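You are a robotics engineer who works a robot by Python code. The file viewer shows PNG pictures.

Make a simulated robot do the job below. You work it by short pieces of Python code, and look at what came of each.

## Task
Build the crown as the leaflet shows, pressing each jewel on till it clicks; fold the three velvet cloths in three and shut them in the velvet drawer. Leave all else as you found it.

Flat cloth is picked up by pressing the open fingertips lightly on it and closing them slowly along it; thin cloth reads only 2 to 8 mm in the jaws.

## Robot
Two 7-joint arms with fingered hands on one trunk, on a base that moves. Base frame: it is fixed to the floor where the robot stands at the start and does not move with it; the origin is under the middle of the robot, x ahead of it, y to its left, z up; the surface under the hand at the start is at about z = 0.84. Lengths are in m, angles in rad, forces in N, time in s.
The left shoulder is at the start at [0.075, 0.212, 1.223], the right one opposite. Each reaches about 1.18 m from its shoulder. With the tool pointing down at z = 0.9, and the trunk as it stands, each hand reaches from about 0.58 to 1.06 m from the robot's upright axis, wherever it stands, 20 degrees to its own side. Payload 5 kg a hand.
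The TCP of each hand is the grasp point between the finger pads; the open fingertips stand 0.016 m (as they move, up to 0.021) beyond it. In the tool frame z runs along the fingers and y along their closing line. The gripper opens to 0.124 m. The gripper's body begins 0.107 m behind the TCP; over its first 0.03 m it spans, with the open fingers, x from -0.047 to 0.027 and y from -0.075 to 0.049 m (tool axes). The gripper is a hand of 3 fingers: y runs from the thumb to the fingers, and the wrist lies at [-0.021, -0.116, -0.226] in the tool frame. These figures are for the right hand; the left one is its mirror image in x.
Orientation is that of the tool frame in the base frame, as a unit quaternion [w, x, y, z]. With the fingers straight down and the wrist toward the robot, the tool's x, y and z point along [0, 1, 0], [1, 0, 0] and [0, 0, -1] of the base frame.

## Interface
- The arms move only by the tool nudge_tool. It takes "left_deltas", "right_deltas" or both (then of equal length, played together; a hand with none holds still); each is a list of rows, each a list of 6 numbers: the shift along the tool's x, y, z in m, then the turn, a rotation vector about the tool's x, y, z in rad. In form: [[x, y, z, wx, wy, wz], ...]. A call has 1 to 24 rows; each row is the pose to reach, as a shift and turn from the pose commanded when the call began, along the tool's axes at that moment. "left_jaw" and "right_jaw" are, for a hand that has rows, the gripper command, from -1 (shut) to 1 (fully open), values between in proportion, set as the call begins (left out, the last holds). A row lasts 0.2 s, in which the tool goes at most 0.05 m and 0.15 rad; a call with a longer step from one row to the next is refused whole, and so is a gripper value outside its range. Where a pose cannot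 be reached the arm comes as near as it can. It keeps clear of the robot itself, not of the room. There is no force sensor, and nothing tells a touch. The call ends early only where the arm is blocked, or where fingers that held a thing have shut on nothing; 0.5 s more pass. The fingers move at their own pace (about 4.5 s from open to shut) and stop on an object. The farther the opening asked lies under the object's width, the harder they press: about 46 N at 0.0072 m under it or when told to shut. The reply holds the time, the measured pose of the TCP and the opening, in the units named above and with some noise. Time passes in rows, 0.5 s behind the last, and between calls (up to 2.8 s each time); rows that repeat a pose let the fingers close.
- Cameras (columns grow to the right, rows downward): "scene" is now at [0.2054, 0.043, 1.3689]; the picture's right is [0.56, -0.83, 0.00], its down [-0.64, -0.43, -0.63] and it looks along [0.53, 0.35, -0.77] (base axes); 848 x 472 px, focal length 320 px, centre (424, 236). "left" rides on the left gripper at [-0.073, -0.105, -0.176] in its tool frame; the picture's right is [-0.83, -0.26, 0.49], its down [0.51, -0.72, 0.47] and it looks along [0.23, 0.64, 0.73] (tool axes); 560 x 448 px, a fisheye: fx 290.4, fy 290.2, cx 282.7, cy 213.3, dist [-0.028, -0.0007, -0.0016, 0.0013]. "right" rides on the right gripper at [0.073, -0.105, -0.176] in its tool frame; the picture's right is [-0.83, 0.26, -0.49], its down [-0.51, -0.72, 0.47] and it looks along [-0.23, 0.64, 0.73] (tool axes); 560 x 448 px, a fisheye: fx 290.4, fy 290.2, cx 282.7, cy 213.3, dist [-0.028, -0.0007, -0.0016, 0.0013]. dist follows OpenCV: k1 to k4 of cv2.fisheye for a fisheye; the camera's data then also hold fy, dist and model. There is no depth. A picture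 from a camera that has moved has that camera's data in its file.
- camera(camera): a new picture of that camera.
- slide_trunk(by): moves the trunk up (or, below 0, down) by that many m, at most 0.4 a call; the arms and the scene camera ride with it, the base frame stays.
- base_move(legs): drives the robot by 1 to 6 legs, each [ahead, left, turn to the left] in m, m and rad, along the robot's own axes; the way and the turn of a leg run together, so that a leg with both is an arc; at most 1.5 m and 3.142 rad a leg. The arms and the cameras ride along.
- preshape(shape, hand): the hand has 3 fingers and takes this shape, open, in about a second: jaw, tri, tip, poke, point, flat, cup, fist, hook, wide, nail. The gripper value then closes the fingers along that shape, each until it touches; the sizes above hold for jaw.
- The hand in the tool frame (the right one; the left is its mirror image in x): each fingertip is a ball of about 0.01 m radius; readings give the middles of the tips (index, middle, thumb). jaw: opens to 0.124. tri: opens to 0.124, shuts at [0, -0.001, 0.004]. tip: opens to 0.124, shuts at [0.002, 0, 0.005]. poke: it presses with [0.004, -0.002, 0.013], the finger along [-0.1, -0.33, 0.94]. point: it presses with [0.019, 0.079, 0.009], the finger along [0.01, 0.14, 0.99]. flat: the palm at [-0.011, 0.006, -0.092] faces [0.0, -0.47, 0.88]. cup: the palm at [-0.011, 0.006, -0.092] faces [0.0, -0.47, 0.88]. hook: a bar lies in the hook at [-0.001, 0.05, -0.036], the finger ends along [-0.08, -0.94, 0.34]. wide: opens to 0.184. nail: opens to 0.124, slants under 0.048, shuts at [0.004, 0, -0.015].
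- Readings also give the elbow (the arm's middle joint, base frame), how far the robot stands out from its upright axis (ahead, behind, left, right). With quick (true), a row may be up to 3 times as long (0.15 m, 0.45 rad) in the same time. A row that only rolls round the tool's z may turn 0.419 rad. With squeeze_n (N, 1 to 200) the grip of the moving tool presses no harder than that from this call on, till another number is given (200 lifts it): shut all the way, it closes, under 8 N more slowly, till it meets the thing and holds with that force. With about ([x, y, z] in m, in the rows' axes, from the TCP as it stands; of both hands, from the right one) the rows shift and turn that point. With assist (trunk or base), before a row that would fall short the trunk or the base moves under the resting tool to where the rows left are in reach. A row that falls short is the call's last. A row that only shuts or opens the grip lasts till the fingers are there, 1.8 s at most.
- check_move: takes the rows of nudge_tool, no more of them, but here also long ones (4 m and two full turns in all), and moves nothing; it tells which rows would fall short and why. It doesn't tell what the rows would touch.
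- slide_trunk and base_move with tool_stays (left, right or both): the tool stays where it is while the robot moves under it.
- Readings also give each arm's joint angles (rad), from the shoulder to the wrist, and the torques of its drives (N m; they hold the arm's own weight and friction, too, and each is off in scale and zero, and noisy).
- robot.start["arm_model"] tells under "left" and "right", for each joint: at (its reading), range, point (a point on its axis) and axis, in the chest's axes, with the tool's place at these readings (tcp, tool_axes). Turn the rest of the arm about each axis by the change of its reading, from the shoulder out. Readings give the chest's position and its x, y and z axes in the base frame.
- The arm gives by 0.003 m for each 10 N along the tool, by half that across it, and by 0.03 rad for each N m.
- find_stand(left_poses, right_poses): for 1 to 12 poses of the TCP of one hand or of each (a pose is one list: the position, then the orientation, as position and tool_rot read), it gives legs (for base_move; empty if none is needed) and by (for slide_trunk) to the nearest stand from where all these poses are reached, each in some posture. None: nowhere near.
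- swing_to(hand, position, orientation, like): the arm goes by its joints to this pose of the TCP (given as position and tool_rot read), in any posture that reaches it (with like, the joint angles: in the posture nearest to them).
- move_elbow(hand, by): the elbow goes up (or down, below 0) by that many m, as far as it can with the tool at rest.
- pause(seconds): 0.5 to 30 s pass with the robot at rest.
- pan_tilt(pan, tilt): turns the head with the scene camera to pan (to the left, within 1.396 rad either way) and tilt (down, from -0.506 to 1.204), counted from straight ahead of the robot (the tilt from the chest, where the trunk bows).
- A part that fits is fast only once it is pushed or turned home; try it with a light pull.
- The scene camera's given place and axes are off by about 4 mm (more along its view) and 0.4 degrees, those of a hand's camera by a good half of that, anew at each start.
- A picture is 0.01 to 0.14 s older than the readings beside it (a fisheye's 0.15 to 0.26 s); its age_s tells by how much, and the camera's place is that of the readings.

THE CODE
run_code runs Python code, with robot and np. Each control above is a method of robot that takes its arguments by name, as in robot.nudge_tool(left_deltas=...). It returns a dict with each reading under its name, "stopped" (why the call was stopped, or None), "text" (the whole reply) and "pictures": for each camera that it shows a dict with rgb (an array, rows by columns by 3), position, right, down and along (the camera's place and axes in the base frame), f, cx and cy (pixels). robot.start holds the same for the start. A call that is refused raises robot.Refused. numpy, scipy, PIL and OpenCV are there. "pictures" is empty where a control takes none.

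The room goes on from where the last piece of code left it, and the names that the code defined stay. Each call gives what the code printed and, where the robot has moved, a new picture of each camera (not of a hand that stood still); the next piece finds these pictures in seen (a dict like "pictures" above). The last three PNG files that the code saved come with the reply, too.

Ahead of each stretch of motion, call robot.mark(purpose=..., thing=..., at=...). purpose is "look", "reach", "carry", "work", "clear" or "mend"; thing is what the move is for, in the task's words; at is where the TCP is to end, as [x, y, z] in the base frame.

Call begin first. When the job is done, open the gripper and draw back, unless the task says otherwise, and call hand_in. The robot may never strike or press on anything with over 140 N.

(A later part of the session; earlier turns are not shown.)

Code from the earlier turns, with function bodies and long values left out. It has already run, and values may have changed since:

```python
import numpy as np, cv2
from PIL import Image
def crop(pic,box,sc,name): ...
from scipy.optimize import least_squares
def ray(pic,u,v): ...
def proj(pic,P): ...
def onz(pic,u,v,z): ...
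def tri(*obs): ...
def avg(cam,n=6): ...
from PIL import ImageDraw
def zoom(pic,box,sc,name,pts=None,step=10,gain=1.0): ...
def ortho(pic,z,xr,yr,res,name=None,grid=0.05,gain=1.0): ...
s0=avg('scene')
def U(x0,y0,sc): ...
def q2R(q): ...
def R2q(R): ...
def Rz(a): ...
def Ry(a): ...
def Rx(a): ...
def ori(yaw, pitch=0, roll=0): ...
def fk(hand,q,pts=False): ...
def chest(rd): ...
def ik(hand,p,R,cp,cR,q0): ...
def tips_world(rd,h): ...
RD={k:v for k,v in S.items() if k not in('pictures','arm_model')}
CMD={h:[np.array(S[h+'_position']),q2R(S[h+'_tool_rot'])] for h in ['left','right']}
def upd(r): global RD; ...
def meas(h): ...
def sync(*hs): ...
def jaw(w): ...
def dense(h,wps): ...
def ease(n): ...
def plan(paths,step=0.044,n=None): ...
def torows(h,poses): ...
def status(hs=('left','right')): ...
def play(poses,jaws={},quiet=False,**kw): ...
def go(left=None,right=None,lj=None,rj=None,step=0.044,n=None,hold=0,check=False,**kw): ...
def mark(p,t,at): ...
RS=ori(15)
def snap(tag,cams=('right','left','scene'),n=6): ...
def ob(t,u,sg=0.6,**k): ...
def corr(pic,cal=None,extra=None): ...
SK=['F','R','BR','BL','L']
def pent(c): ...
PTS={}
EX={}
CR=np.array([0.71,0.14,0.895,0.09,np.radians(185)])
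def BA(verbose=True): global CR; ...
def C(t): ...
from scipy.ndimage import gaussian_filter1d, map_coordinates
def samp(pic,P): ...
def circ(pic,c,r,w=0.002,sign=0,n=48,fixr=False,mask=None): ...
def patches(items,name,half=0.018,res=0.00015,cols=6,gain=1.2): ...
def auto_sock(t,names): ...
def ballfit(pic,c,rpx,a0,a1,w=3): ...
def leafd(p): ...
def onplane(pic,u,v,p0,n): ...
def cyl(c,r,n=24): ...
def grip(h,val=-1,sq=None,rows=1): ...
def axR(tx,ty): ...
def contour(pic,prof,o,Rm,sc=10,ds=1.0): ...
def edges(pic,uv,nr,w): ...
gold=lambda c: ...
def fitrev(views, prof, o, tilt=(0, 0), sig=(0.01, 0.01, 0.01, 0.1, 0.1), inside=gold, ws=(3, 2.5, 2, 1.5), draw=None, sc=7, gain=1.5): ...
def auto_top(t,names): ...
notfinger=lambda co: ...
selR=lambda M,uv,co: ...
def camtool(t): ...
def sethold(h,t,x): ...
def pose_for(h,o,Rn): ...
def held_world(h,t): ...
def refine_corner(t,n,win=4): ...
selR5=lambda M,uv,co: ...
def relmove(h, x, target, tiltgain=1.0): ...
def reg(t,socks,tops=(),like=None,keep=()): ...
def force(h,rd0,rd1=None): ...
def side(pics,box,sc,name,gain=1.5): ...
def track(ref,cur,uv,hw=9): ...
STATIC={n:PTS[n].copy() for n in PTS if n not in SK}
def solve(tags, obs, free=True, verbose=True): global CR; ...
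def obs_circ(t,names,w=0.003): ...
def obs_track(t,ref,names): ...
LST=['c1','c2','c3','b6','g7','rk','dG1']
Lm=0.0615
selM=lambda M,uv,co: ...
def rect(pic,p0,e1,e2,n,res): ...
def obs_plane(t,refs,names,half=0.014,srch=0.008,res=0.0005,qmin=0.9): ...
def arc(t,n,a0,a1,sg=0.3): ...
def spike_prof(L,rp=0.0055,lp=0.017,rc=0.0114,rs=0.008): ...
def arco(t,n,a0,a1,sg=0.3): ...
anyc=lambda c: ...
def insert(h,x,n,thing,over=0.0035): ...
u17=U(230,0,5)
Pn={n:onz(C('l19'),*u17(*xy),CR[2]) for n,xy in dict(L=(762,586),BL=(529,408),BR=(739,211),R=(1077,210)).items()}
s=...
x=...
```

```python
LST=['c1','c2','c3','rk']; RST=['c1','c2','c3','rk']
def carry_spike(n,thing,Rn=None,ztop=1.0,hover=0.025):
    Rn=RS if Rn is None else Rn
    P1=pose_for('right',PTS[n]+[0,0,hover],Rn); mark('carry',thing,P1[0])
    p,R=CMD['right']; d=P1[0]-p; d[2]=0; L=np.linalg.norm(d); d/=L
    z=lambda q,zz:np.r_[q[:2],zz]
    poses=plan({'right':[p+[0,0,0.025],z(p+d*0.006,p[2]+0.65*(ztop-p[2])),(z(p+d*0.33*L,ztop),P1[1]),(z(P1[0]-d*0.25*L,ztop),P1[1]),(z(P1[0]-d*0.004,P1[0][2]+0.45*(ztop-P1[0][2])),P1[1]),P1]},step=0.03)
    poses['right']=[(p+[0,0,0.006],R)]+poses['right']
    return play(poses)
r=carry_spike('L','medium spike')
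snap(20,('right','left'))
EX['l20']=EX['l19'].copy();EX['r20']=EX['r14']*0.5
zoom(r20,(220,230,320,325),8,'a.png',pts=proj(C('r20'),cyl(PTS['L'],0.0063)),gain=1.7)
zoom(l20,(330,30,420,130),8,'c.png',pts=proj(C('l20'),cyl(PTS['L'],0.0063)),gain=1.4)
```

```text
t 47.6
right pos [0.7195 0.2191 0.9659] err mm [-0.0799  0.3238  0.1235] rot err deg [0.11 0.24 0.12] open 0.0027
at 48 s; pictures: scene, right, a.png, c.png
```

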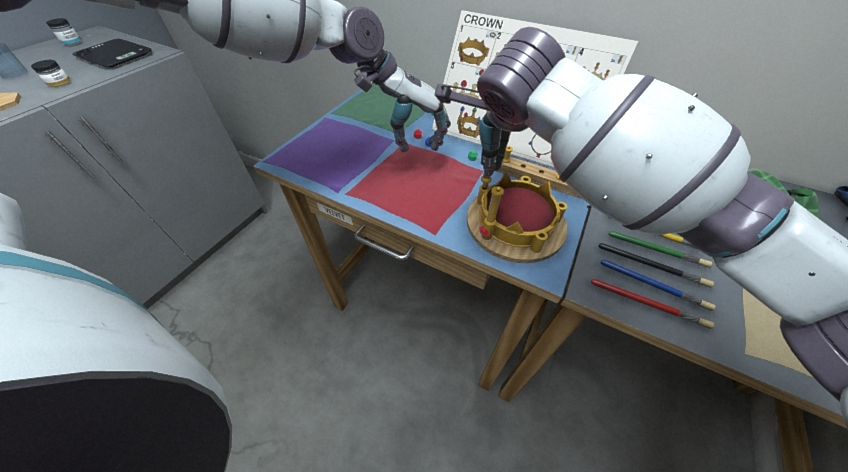

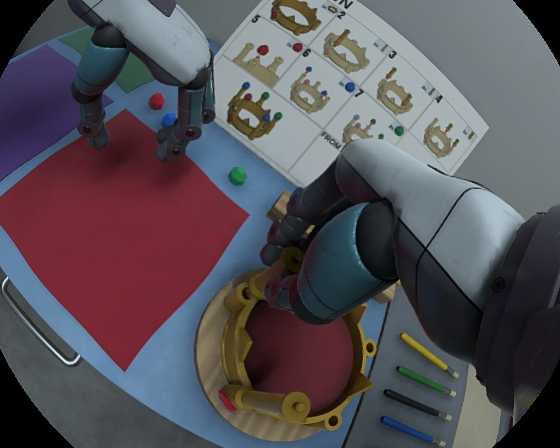

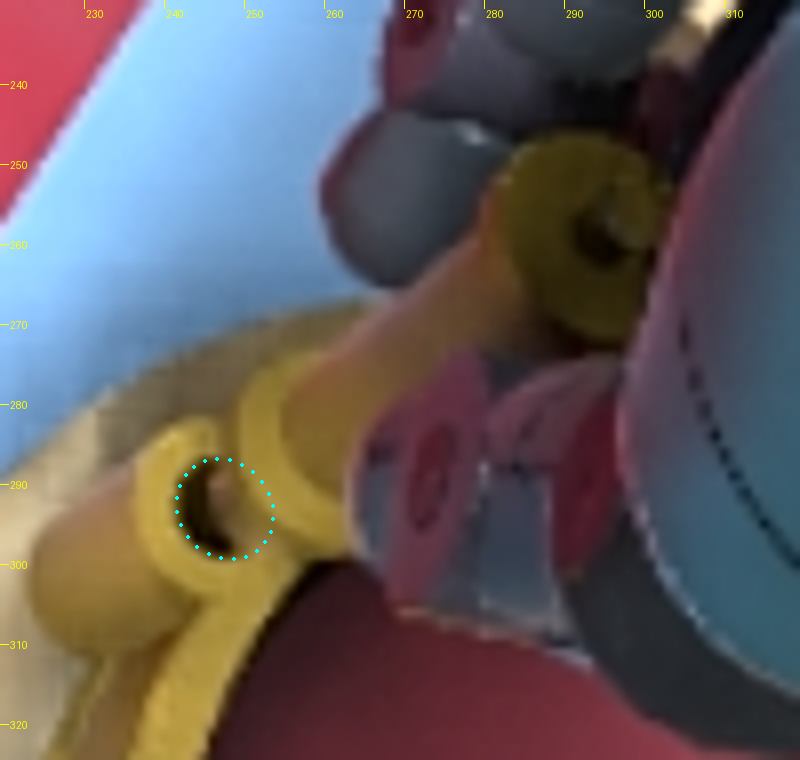

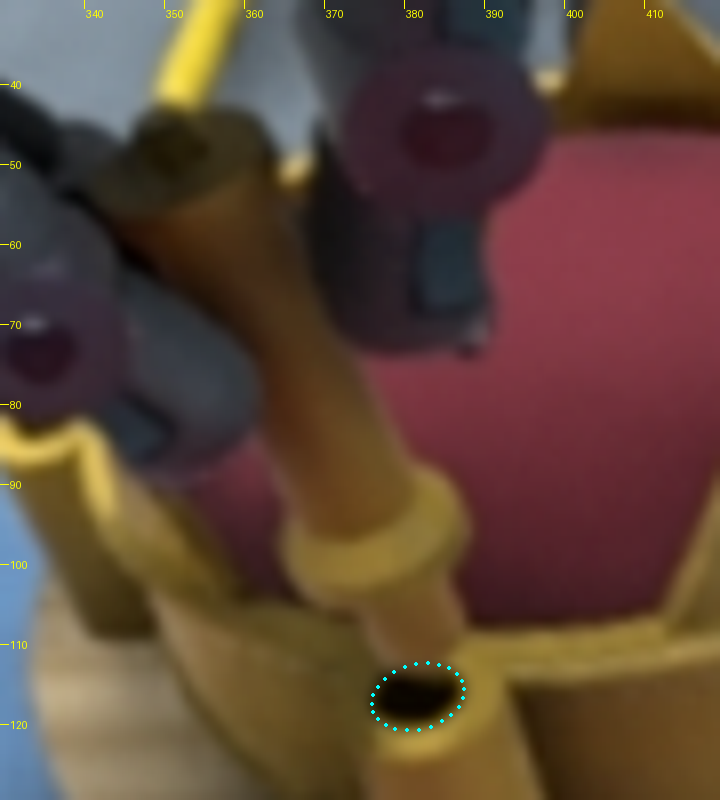

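```python
ob_=[(t,n,uv,1.0) for t,n,uv,s in obs_plane('r20',['r5','r14'],RST)]
solve(['r20','l20'],ob_+obs_circ('r20',['R','BR'])+arco('r20','L',70,230,0.15)+[(t,n,uv,0.15) for t,n,uv,s in obs_circ('l20',['L'])]+obs_track('l20','l1',LST),free=True)
o,tl=held_world('right','r20');print('pred',o-PTS['L'],np.degrees(tl))
x=fitrev([(C('r20'),selM),(C('l20'),lambda M,uv,co:((M[:,2]<0.03)&(uv[:,1]<110))|((M[:,2]>0.055)&(uv[:,0]>348)))],spike_prof(Lm),o,tilt=tl,sig=(.003,.003,.002,.05,.05),ws=(3,2,2,1.5),inside=anyc,draw='b.png')
tip=x[:3]+axR(*x[3:])@[0,0,-0.017];print('origin',x[:3]-PTS['L'],'tip',tip-PTS['L'],RD['right_fingertips'])
```

```text
r20 tracked ['c1', 'c2', 'c3', 'rk']
arc r20 L [-0.2  0.2  0. ] [-0.1  0.1  0. ] 0.07 0.11 21
crown moved [ 0.65 -0.03  0.09] ex {'r20': [-0.2, 0.9, 2.8, -1.7, -1.4, 0.9], 'l20': [1.0, -1.1, -0.9, -0.4, 3.3, 4.5]}
res []
pred [-0.0007  0.0011  0.0281] [0.0142 0.1574]
fit o [0.72   0.2213 0.9227] tilt deg [-2.12  4.14] sd mm/deg [0.17 0.18 0.18 0.22 0.28] n [62, 75] med 0.505375906409118
origin [-0.0017 -0.0007  0.0252] tip [-0.003  -0.0014  0.0082] [[0.0122, 0.0136, 0.0063], [-0.0131, 0.0066, 0.0039], [-0.0015, -0.0125, 0.0027]]
at 48 s; pictures: b.png
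```

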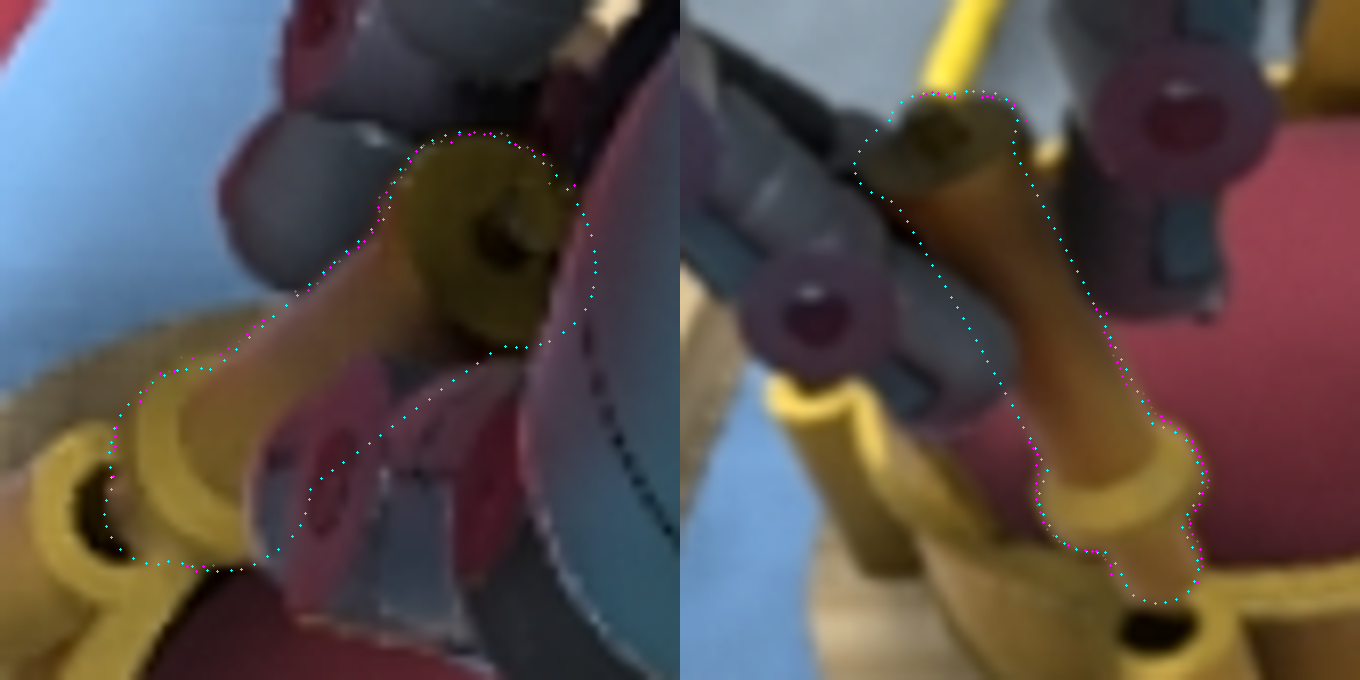

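```python
def ringobs(pic,x,h,r,sign,span,sel,w):
    Rm=axR(*x[3:]); v=Rm.T@(pic['position']-x[:3]); a0=np.arctan2(v[1],v[0])
    th=a0+np.radians(np.linspace(-span,span,25)); D=np.stack([np.cos(th),np.sin(th),0*th],1)
    M=D*r+[0,0,h]; uv=proj(pic,x[:3]+M@Rm.T); t=np.gradient(uv,axis=0); t/=np.linalg.norm(t,axis=1)[:,None]; nr=np.stack([-t[:,1],t[:,0]],1)
    out=proj(pic,x[:3]+(M+D*0.001)@Rm.T)-uv; nr*=np.sign((nr*out).sum(1))[:,None]
    edges(pic,uv[:1],nr[:1],1); s=np.linspace(-w,w,int(w*10)+1); X=uv[:,None]+nr[:,None]*s[None,:,None]
    I=np.stack([map_coordinates(pic['spl'][k],[X[...,1],X[...,0]],order=3,prefilter=False,mode='nearest') for k in range(3)],-1)@np.array([.6,.6,-.4])
    g=gaussian_filter1d(sign*np.gradient(I,s,axis=1),1.5,axis=1);k=g.argmax(1);E=uv+nr*s[k][:,None]
    ok=(k>0)&(k<len(s)-1)&(g.max(1)>3)&sel(uv)
    return M[ok],E[ok],nr[ok]
def fitrev(views,prof,o,tilt=(0,0),sig=(0.01,0.01,0.01,0.1,0.1),inside=gold,ws=(3,2.5,2,1.5),draw=None,gain=1.5,rings=None):
    x0=np.r_[o,tilt];x=x0.copy();sig=np.array(sig)
    for w in ws:
        data=[]
        for vi,(pic,sel) in enumerate(views):
            M,uv,nr=contour(pic,prof,x[:3],axR(*x[3:])); E,g,ci,co=edges(pic,uv,nr,w)
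            ins=inside[vi] if isinstance(inside,list) else inside
            ok=(g>5)&ins(ci)
            if sel is not None: ok&=sel(M,uv,co)
            M,E,nr=M[ok],E[ok],nr[ok]
            for rg in (rings or []):
                if rg[0]==vi:
                    a,b,c=ringobs(pic,x,*rg[1:],w); M=np.r_[M,a];E=np.r_[E,b];nr=np.r_[nr,c]
            data.append((pic,M,E,nr))
        def f(x): return np.concatenate([((proj(p,x[:3]+M@axR(*x[3:]).T)-E)*n).sum(1)/0.5 for p,M,E,n in data if len(M)]+[(x-x0)/sig])
        s=least_squares(f,x,loss='soft_l1',x_scale=[.001]*3+[.01]*2); x=s.x
    sd=np.sqrt(np.diag(np.linalg.inv(s.jac.T@s.jac)))
    print('fit o',x[:3],'tilt deg',np.degrees(x[3:]).round(2),'sd mm/deg',(sd*[1e3,1e3,1e3,57,57]).round(2),'n',[len(d[1]) for d in data],'med',round(np.median(np.abs(s.fun))*.5,2))
    if draw:
        tiles=[];W=680 if len(data)<3 else 470
        for (pic,M,E,n) in data:
            _,uv,_=contour(pic,prof,x[:3],axR(*x[3:]),ds=1.5); c=(uv.max(0)+uv.min(0))/2; hw=int(max(np.ptp(uv,axis=0).max()/2+12,20)); k=W/(2*hw)
            x0_,y0_=int(c[0]-hw),int(c[1]-hw)
            I=Image.fromarray(np.clip(pic['rgb']*float(gain),0,255).astype(np.uint8)).crop((x0_,y0_,x0_+2*hw,y0_+2*hw)).resize((W,W),Image.BICUBIC);d=ImageDraw.Draw(I)
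            for pts,cl in((uv,(0,255,255)),(E,(255,0,255))):
                for p in pts:
                    X,Y=(p-[x0_,y0_]+.5)*k; d.ellipse([X-1,Y-1,X+1,Y+1],fill=cl)
            tiles.append(np.array(I))
        Image.fromarray(np.hstack(tiles)).save(draw)
    return x
def RG(umax): return [(0,0.003,0.0114,-1,75,lambda uv:uv[:,0]<umax),(0,0.006,0.008,1,70,lambda uv:uv[:,0]<umax),(1,0.003,0.0114,-1,50,lambda uv:uv[:,0]>0),(1,0.006,0.008,1,50,lambda uv:uv[:,0]>0)]
selM2=lambda M,uv,co:((uv[:,1]<280-0.7*(uv[:,0]-262))&(uv[:,0]<290)&(uv[:,0]>252)&(uv[:,1]<277))|((uv[:,1]<255)&(uv[:,0]<303))
x=fitrev([(C('r20'),selM2),(C('l20'),lambda M,uv,co:((M[:,2]<0.03)&(uv[:,1]<110))|((M[:,2]>0.055)&(uv[:,0]>348)))],spike_prof(Lm),o,tilt=tl,sig=(.003,.003,.002,.05,.05),ws=(3,2.5,2,1.5,1.5),inside=anyc,draw='b.png',rings=RG(260))
tip=x[:3]+axR(*x[3:])@[0,0,-0.017];print('origin',x[:3]-PTS['L'],'tip',tip-PTS['L'])
```

```text
fit o [0.7217 0.2205 0.9234] tilt deg [-3.09  1.99] sd mm/deg [0.13 0.16 0.18 0.2  0.23] n [78, 98] med 0.47
origin [-0.0001 -0.0016  0.0259] tip [-0.0007 -0.0025  0.009 ]
at 48 s; pictures: b.png
```

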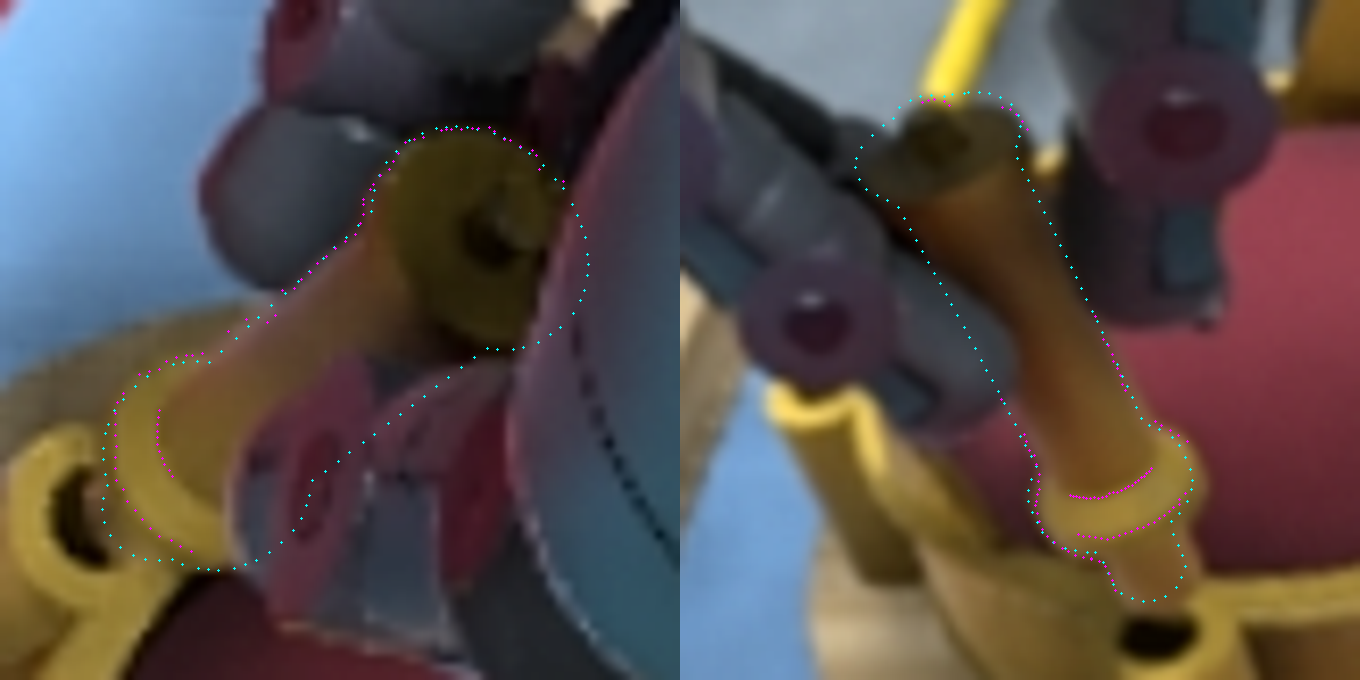

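```python
def ringfit(pic,x,h,r,sign,span=70,sel=lambda uv:uv[:,0]>0,freer=True):
    for w in (2.5,2,1.5):
        M,E,nr=ringobs(pic,x,h,r,sign,span,sel,w); D=M.copy();D[:,2]=0;D/=r
        s=least_squares(lambda q:np.r_[((proj(pic,x[:3]+(D*q[1]+[0,0,q[0]])@axR(*x[3:]).T)-E)*nr).sum(1),(q[1]-r)*(100 if freer else 1e5)],[h,r],x_scale=.001,loss='soft_l1',f_scale=.3);h,r=s.x
    return round(h*1000,2),round(r*1000,2),len(M)
for t,n in [('r12','1'),('r19','1'),('r19','4'),('r2','1'),('l19','1'),('l1','1'),('r0','1'),('r0','4')]:
    pic=C(t); top=circ(pic,STATIC['t'+n],0.0105,fixr=True)[0]; xx=np.r_[top-[0,0,0.037],0,0]
    print(t,n,(top-STATIC['t'+n])[:2]*1000,'outer',ringfit(pic,xx,0.003,0.0114,-1,85),ringfit(pic,xx,0.003,0.0114,-1,60,freer=False),'inner',ringfit(pic,xx,0.006,0.008,1,80),ringfit(pic,xx,0.006,0.008,1,60,freer=False))
xl=fitrev([(C('l20'),lambda M,uv,co:((M[:,2]<0.03)&(uv[:,1]<110))|((M[:,2]>0.055)&(uv[:,0]>348)))],spike_prof(Lm),o,tilt=tl,sig=(.002,.002,.002,.05,.05),ws=(3,2.5,2,1.5,1.5),inside=anyc,draw='b.png')
print(xl[:3]-PTS['L'],ringfit(C('l20'),xl,0.003,0.0114,-1,50,freer=False),ringfit(C('l20'),xl,0.006,0.008,1,50,freer=False))
xr=fitrev([(C('r20'),selM2)],spike_prof(Lm),o,tilt=tl,sig=(.002,.002,.002,.05,.05),ws=(3,2.5,2,1.5,1.5),inside=anyc,draw='a.png',rings=RG(260)[:2])
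print(xr[:3]-PTS['L'])
print(tri((C('r20'),*proj(C('r20'),xr[:3]+[0,0,0.004])),(C('l20'),*proj(C('l20'),xl[:3]+[0,0,0.004]))),PTS['L'])
```

```text
r12 1 [0.007  0.0331] outer (np.float64(2.64), np.float64(10.42), 25) (np.float64(4.81), np.float64(11.4), 25) inner (np.float64(8.33), np.float64(7.67), 25) (np.float64(9.02), np.float64(8.0), 25)
r19 1 [-0.198   0.0658] outer (np.float64(3.94), np.float64(10.91), 25) (np.float64(4.72), np.float64(11.4), 25) inner (np.float64(8.04), np.float64(7.35), 25) (np.float64(9.04), np.float64(8.0), 25)
r19 4 [-0.3493 -0.2769] outer (np.float64(3.13), np.float64(10.71), 25) (np.float64(4.8), np.float64(11.4), 25) inner (np.float64(8.37), np.float64(7.61), 25) (np.float64(9.3), np.float64(8.0), 25)
r2 1 [0.0898 0.0999] outer (np.float64(3.34), np.float64(10.84), 24) (np.float64(4.85), np.float64(11.4), 25) inner (np.float64(8.15), np.float64(7.71), 25) (np.float64(8.95), np.float64(8.0), 25)
l19 1 [-0.8522 -0.3373] outer (np.float64(3.78), np.float64(9.49), 25) (np.float64(5.52), np.float64(11.4), 25) inner (np.float64(8.43), np.float64(6.63), 25) (np.float64(9.7), np.float64(8.0), 25)
l1 1 [-0.1593 -0.1267] outer (np.float64(4.14), np.float64(10.25), 25) (np.float64(5.21), np.float64(11.4), 25) inner (np.float64(9.04), np.float64(7.44), 25) (np.float64(9.52), np.float64(8.0), 25)
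r0 1 [-0.0632 -0.0333] outer (np.float64(3.65), np.float64(10.13), 25) (np.float64(5.06), np.float64(11.4), 25) inner (np.float64(8.67), np.float64(7.39), 25) (np.float64(9.29), np.float64(8.0), 25)
r0 4 [ 0.153  -0.0975] outer (np.float64(3.64), np.float64(9.96), 25) (np.float64(5.38), np.float64(11.4), 25) inner (np.float64(8.82), np.float64(7.43), 25) (np.float64(9.39), np.float64(8.0), 25)
fit o [0.7171 0.2267 0.9279] tilt deg [-5.96  2.35] sd mm/deg [0.59 1.17 1.06 0.81 0.46] n [67] med 0.33
[-0.0046  0.0046  0.0304] (np.float64(4.51), np.float64(11.4), 23) (np.float64(8.69), np.float64(8.0), 25)
fit o [0.7204 0.2213 0.9272] tilt deg [-2.84 -0.  ] sd mm/deg [0.85 0.26 1.71 0.19 0.6 ] n [85] med 0.26
[-0.0013 -0.0008  0.0298]
(array([0.7213, 0.2207, 0.9273]), [0.0012, 0.0012]) [0.7218 0.2221 0.8975]
at 48 s; pictures: b.png, a.png
```

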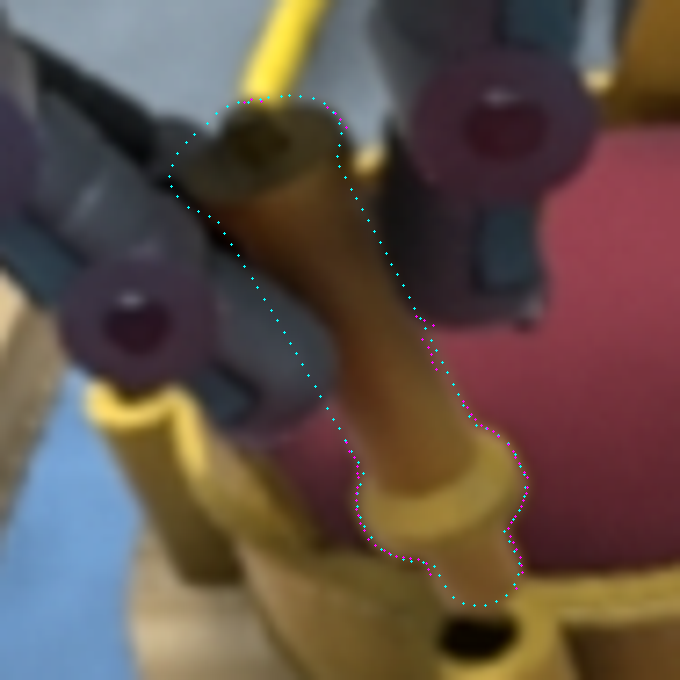

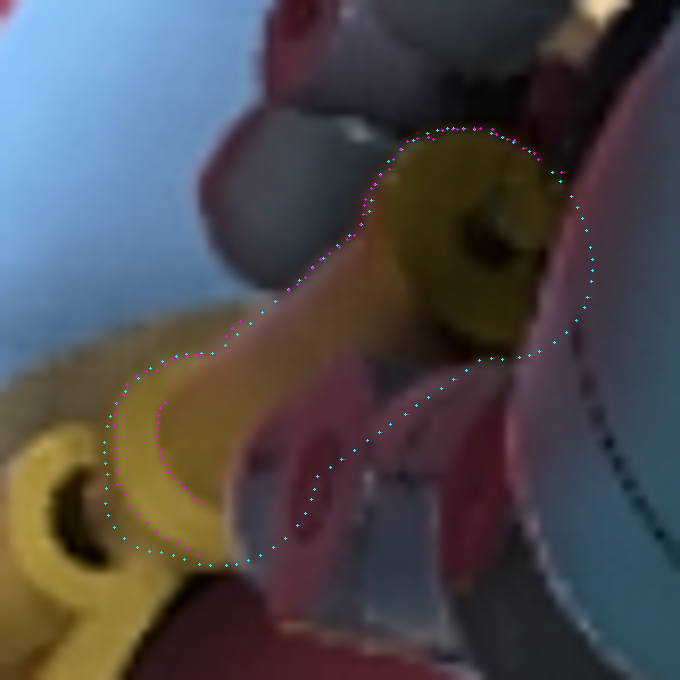

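```python
def spike_prof(L,rp=0.0055,lp=0.017,rc=0.011,rs=0.008):
    return np.array([(-lp,rp-0.001),(-lp+0.0015,rp),(-1e-5,rp),(0,rc),(0.004,rc),(0.009,rs),(L-0.005,rs),(L-0.001,0.0105),(L,0.0105),(L+1e-5,0.003),(L+0.005,0.003)])
def RG(umax): return [(0,0.004,0.011,-1,75,lambda uv:uv[:,0]<umax),(0,0.009,0.008,1,70,lambda uv:uv[:,0]<umax),(1,0.0044,0.011,-1,50,lambda uv:uv[:,0]>0),(1,0.0094,0.008,1,50,lambda uv:uv[:,0]>0)]
x=fitrev([(C('r20'),selM2),(C('l20'),lambda M,uv,co:((M[:,2]<0.03)&(uv[:,1]<110))|((M[:,2]>0.055)&(uv[:,0]>348)))],spike_prof(Lm),o-[0.001,0.001,0.002],tilt=(-0.03,0.03),sig=(.003,.003,.002,.05,.05),ws=(3,2.5,2,1.5,1.5),inside=anyc,draw='b.png',rings=RG(260))
tip=x[:3]+axR(*x[3:])@[0,0,-0.017];print('origin',x[:3]-PTS['L'],'tip',tip-PTS['L'])
```

```text
fit o [0.7211 0.2212 0.9218] tilt deg [-2.16  3.19] sd mm/deg [0.13 0.15 0.14 0.2  0.28] n [82, 102] med 0.39
origin [-0.0007 -0.0009  0.0243] tip [-0.0017 -0.0015  0.0074]
at 48 s; pictures: b.png
```

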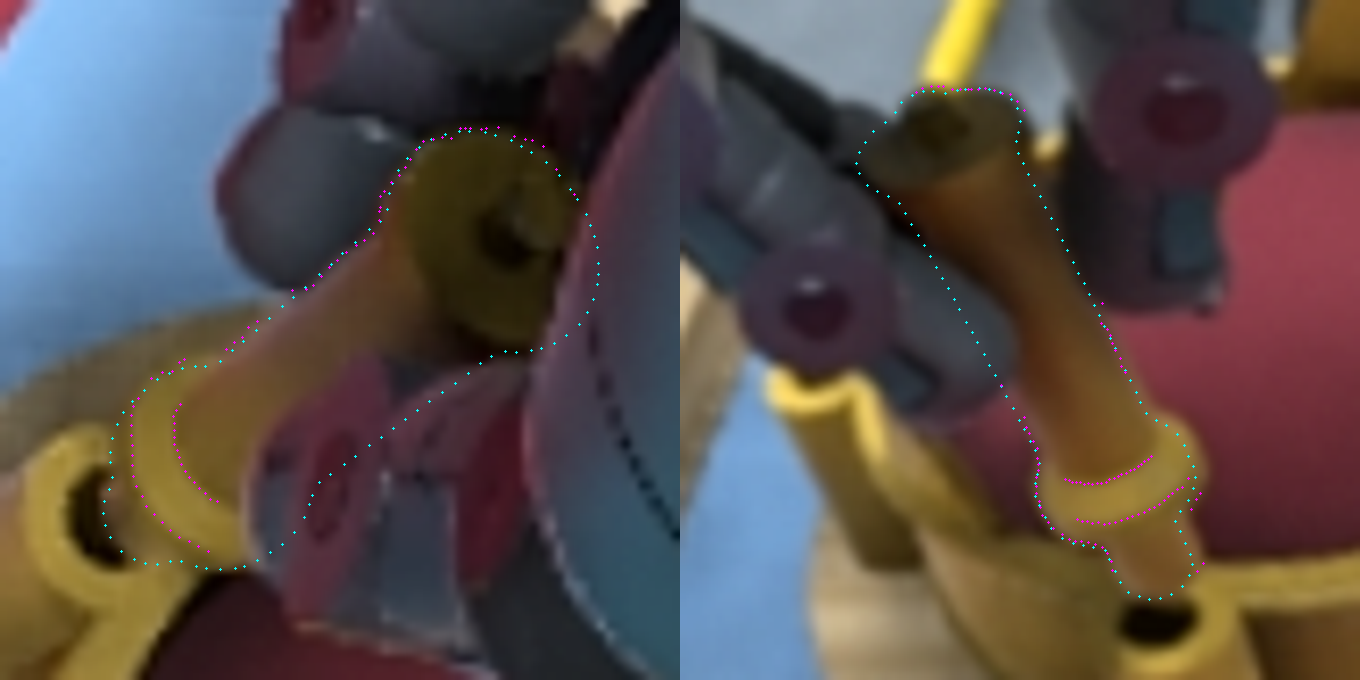

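```python
x[0]-=0.0003
r=insert('right',x,'L','medium spike',over=0.003)
snap(21,('right','left'))
side([r20,r21],(220,230,320,325),7,'a.png',1.7);side([l20,l21],(330,30,420,140),7,'b.png',1.4)
```

```text
t 49.2
right pos [0.7181 0.2177 0.9408] err mm [-0.0387 -0.3309  2.6159] rot err deg [0.03 0.1  0.02] open 0.0027
push force on the world ~ [-0.8  0.3 -4.5] dtau [-4.56  0.09 -2.27  0.22  0.4  -0.36  0.08]
[[0.0131, 0.0131, 0.0034], [-0.012, 0.0061, 0.0043], [-0.0015, -0.0125, 0.0027]]
at 49 s; pictures: scene, right, a.png, b.png
```

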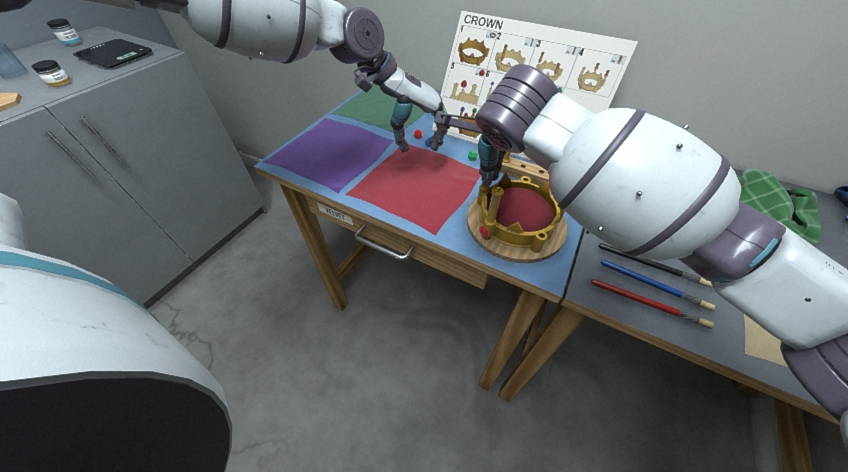

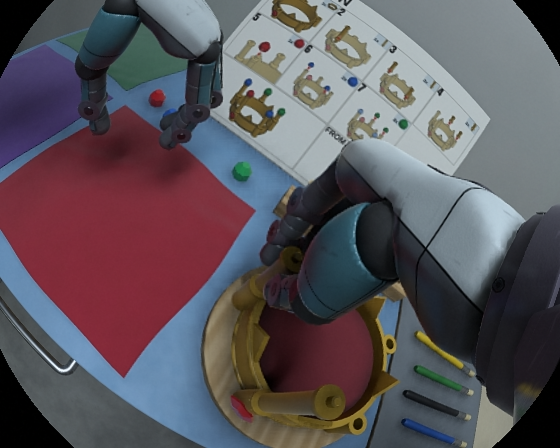

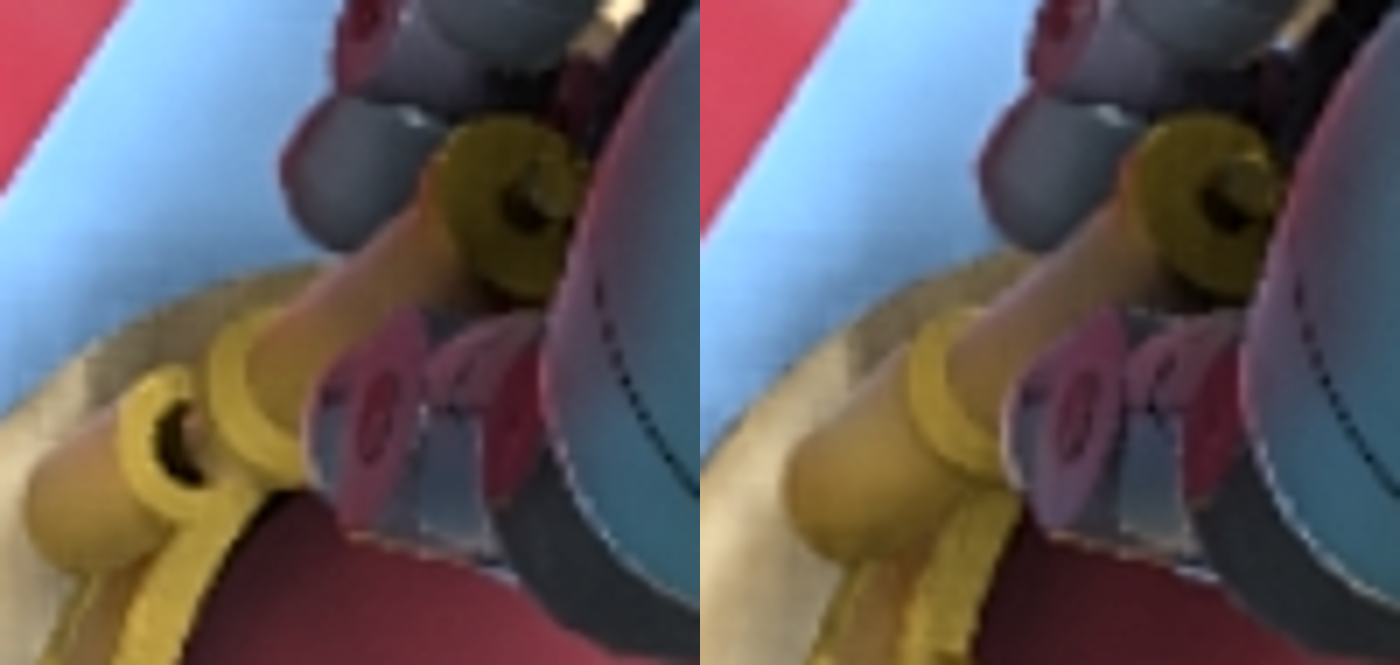

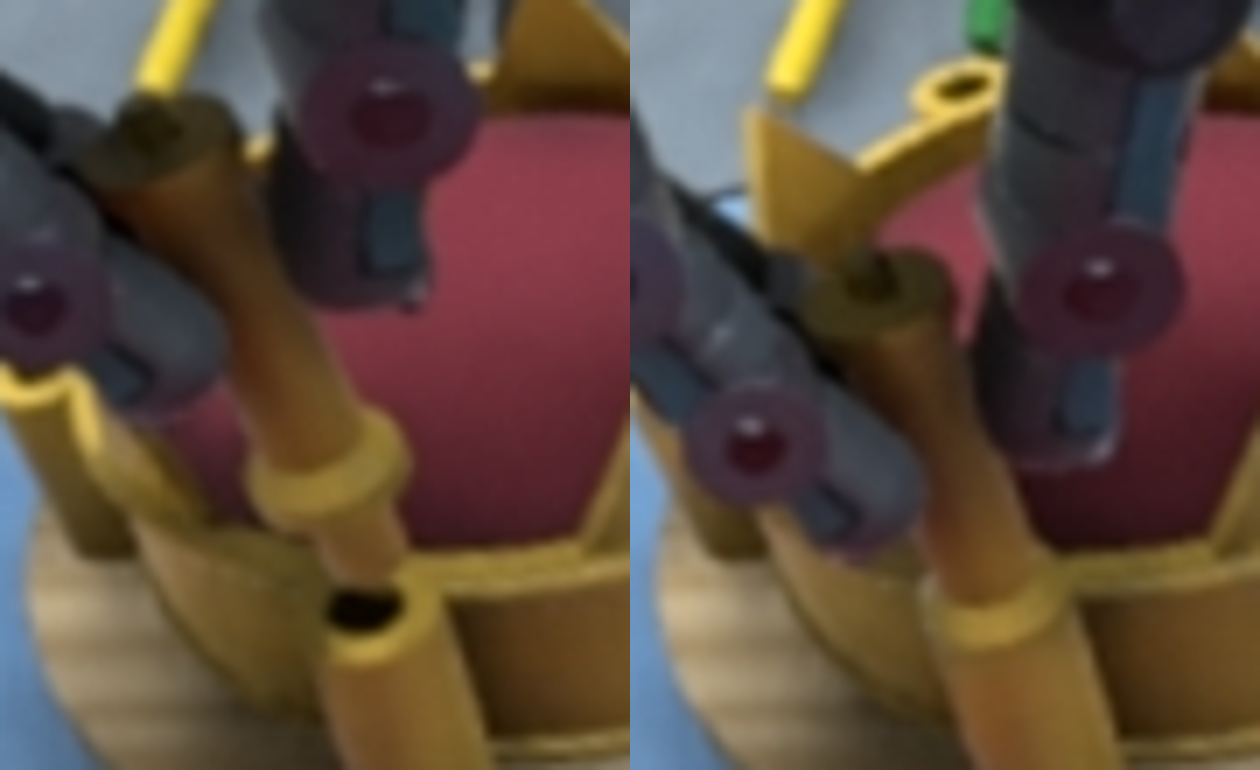

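```python
p,R=CMD['right']; c=np.r_[CR[:2],0]; L0=np.r_[PTS['L'][:2],0]; off=p-L0; off[2]=0.9412
ps=[(c+Rz(a)@(L0-c)+off,R) for a in (0,2,6,11,16,21,25,26.5)]
mark('mend','crown',ps[-1][0])
r=play({'right':ps})
mark('clear','medium spike',ps[-1][0]+[0,0,0.06])
r=grip('right',jaw(0.036))
snap(22)
side([r21,r22],(210,210,330,340),5.5,'a.png',1.7);zoom(l22,(310,0,510,170),6,'b.png',gain=1.3)
```

```text
t 51.2
right pos [0.6796 0.2108 0.9414] err mm [ 0.4517 -0.3742  0.2   ] rot err deg [0.03 0.1  0.02] open 0.0027
t 52.7
right pos [0.6792 0.2108 0.9415] err mm [ 0.0517 -0.3742  0.3   ] rot err deg [0.   0.27 0.03] open 0.0372
[[0.0122, 0.0277, 0.0052], [-0.0117, 0.0287, 0.0036], [0.0001, -0.0287, 0.0036]]
at 53 s; pictures: scene, right, a.png, b.png
```

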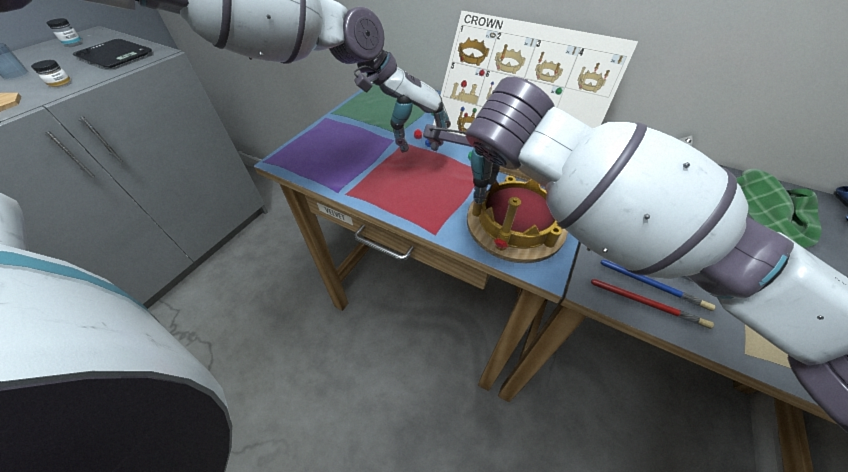

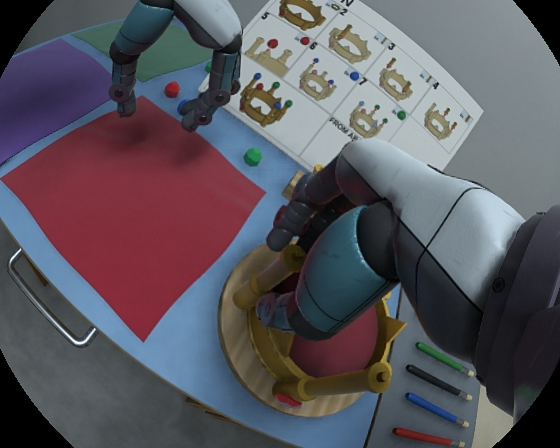

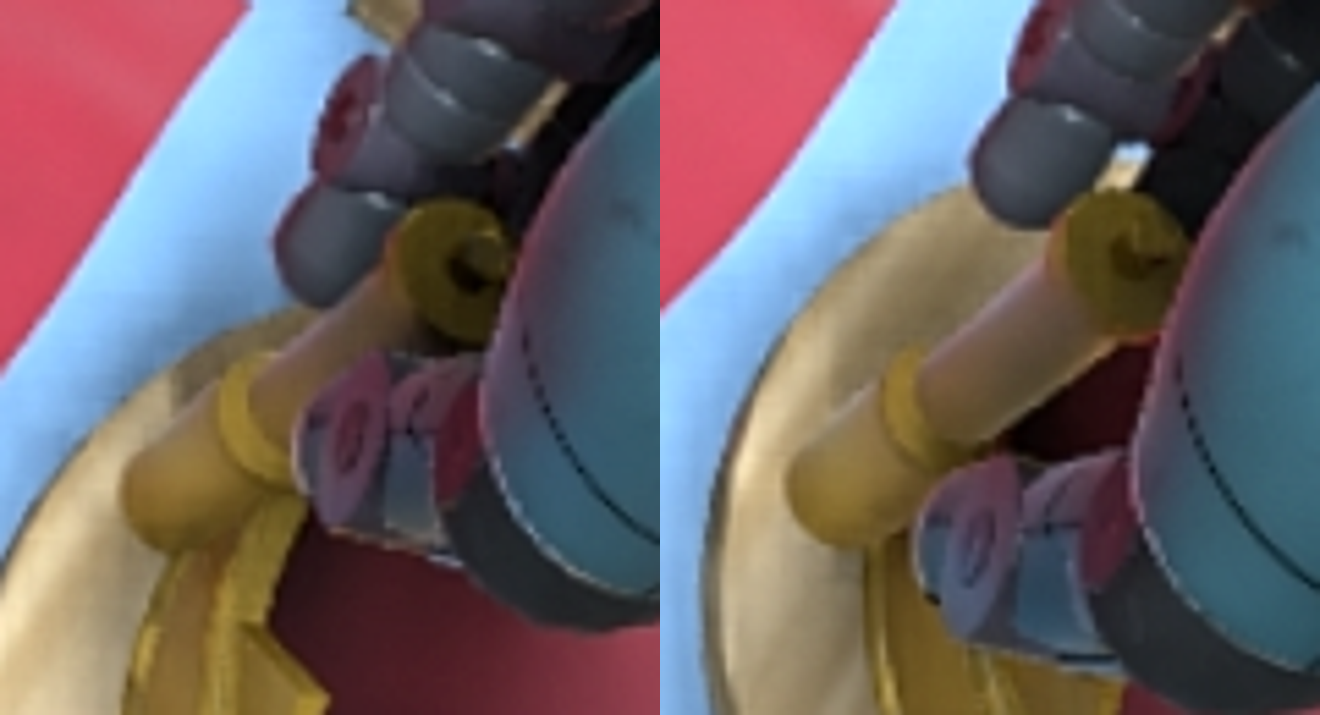

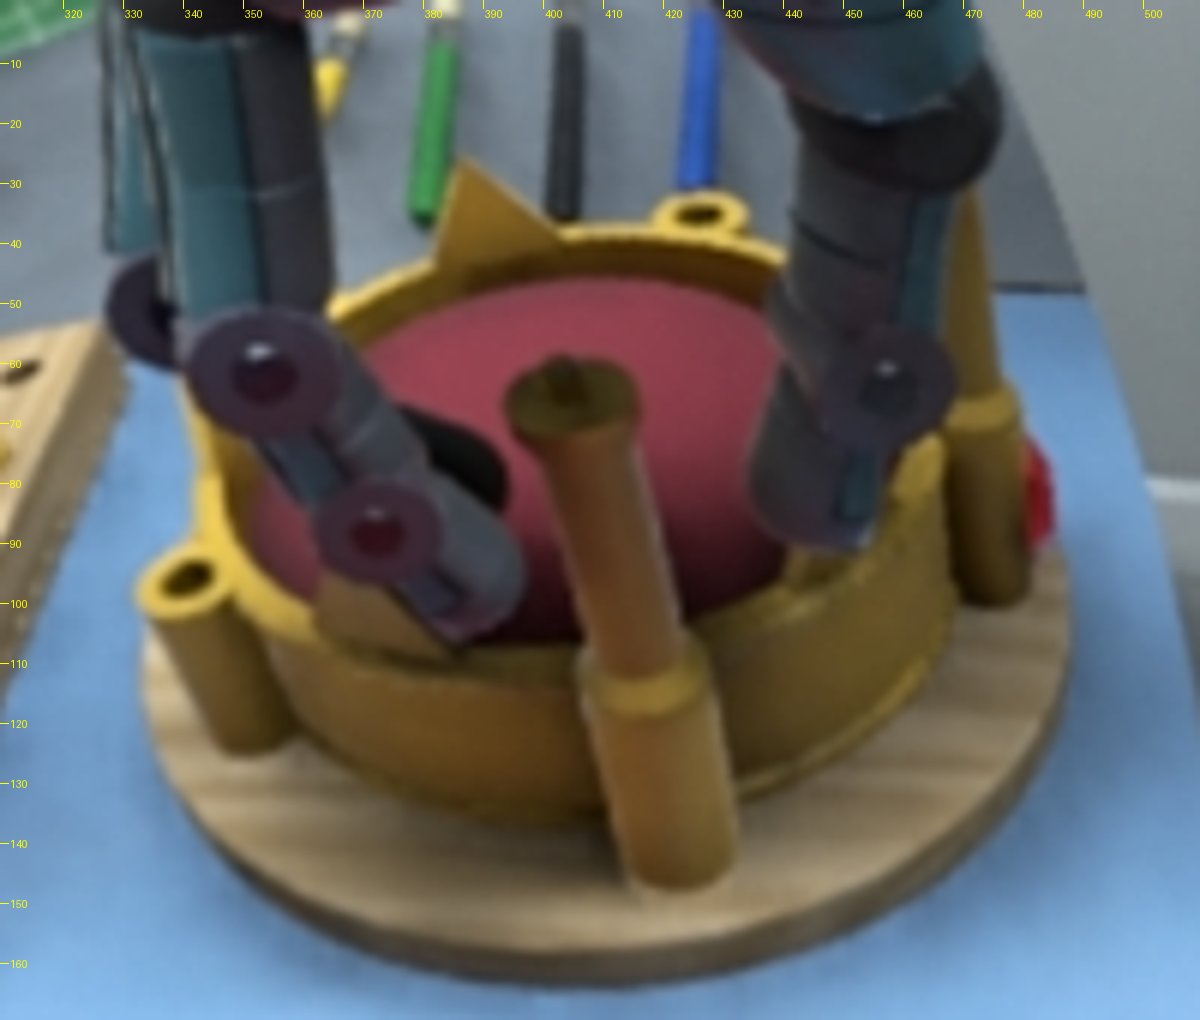

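```python
EX['r18']=EX['r19'].copy()
ortho(C('r18'),0.853,(0.85,0.99),(-0.02,0.14),0.00014,'a.png',grid=0.01,gain=1.5)
EX['s18']=EX['s0'].copy()
print(onz(C('s18'),596,185,0.853),onz(C('s18'),599.5,185.5,0.853))
EX['r0']=EX['r0'];ortho(C('r0'),0.842,(0.6,1.15),(-0.35,0.2),0.0005,'b.png',gain=1.3)
```

```text
[0.9312 0.0174 0.853 ] [0.9342 0.0098 0.853 ]
at 53 s; pictures: a.png, b.png
```

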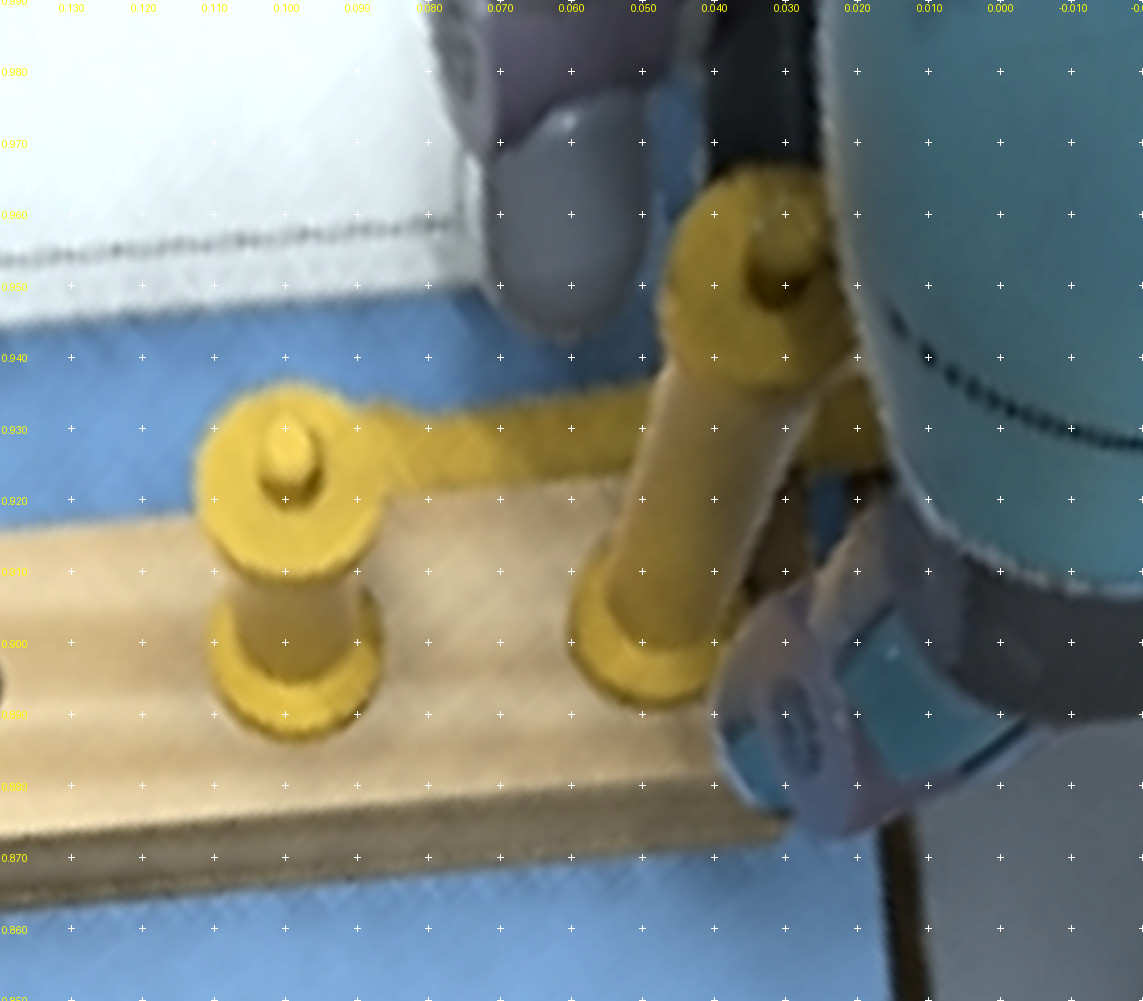

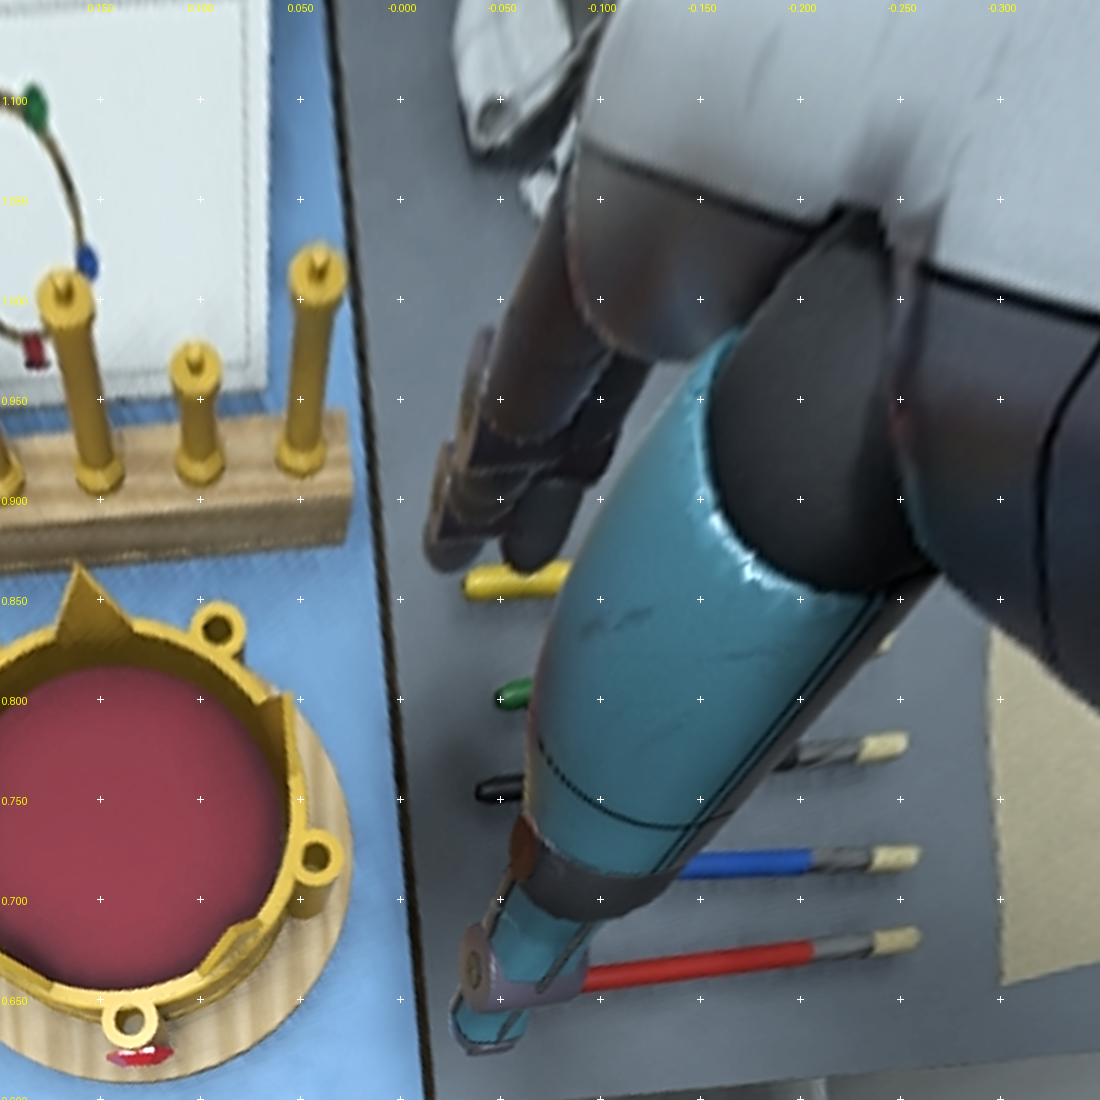

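```python
p,R=CMD['right']
r=go(right=[(p+[0.002,0,0.035],R),(p+[0.03,-0.012,0.068],RS)],step=0.03)
RP=ori(7)
mark('mend','fallen medium spike',[0.928,0.012,0.905])
r=robot.preshape(shape='tip',hand='right');upd(r);print(r['right_fingertips'])
r=go(right=[([0.83,0.09,1.0],ori(10)),([0.915,0.018,0.95],RP),([0.928,0.01,0.905],RP)],rj=jaw(0.036),n=14)
print(r['right_fingertips'])
snap(23)
zoom(r23,(160,180,340,350),6.5,'a.png',pts=proj(corr(r23),tips_world(RD,'right')),gain=1.6)
zoom(s23,(540,110,660,220),9,'c.png',gain=1.3)
```

```text
t 54.0
right pos [0.709  0.1993 1.0101] err mm [-0.1483  0.1258  0.9   ] rot err deg [ 0.34 -0.12  0.21] open 0.0365
[[0.0018, 0.0688, 0.0037], [-0.0137, -0.0037, -0.0525], [-0.0004, -0.0724, 0.0025]]
t 58.2
right pos [0.928  0.0099 0.9049] err mm [ 0.  -0.1 -0.1] rot err deg [ 0.15  0.17 -0.03] open 0.0376
[[0.0004, 0.0267, 0.005], [-0.0128, -0.0043, -0.0561], [0.0001, -0.0293, 0.0034]]
at 58 s; pictures: scene, right, a.png, c.png
```

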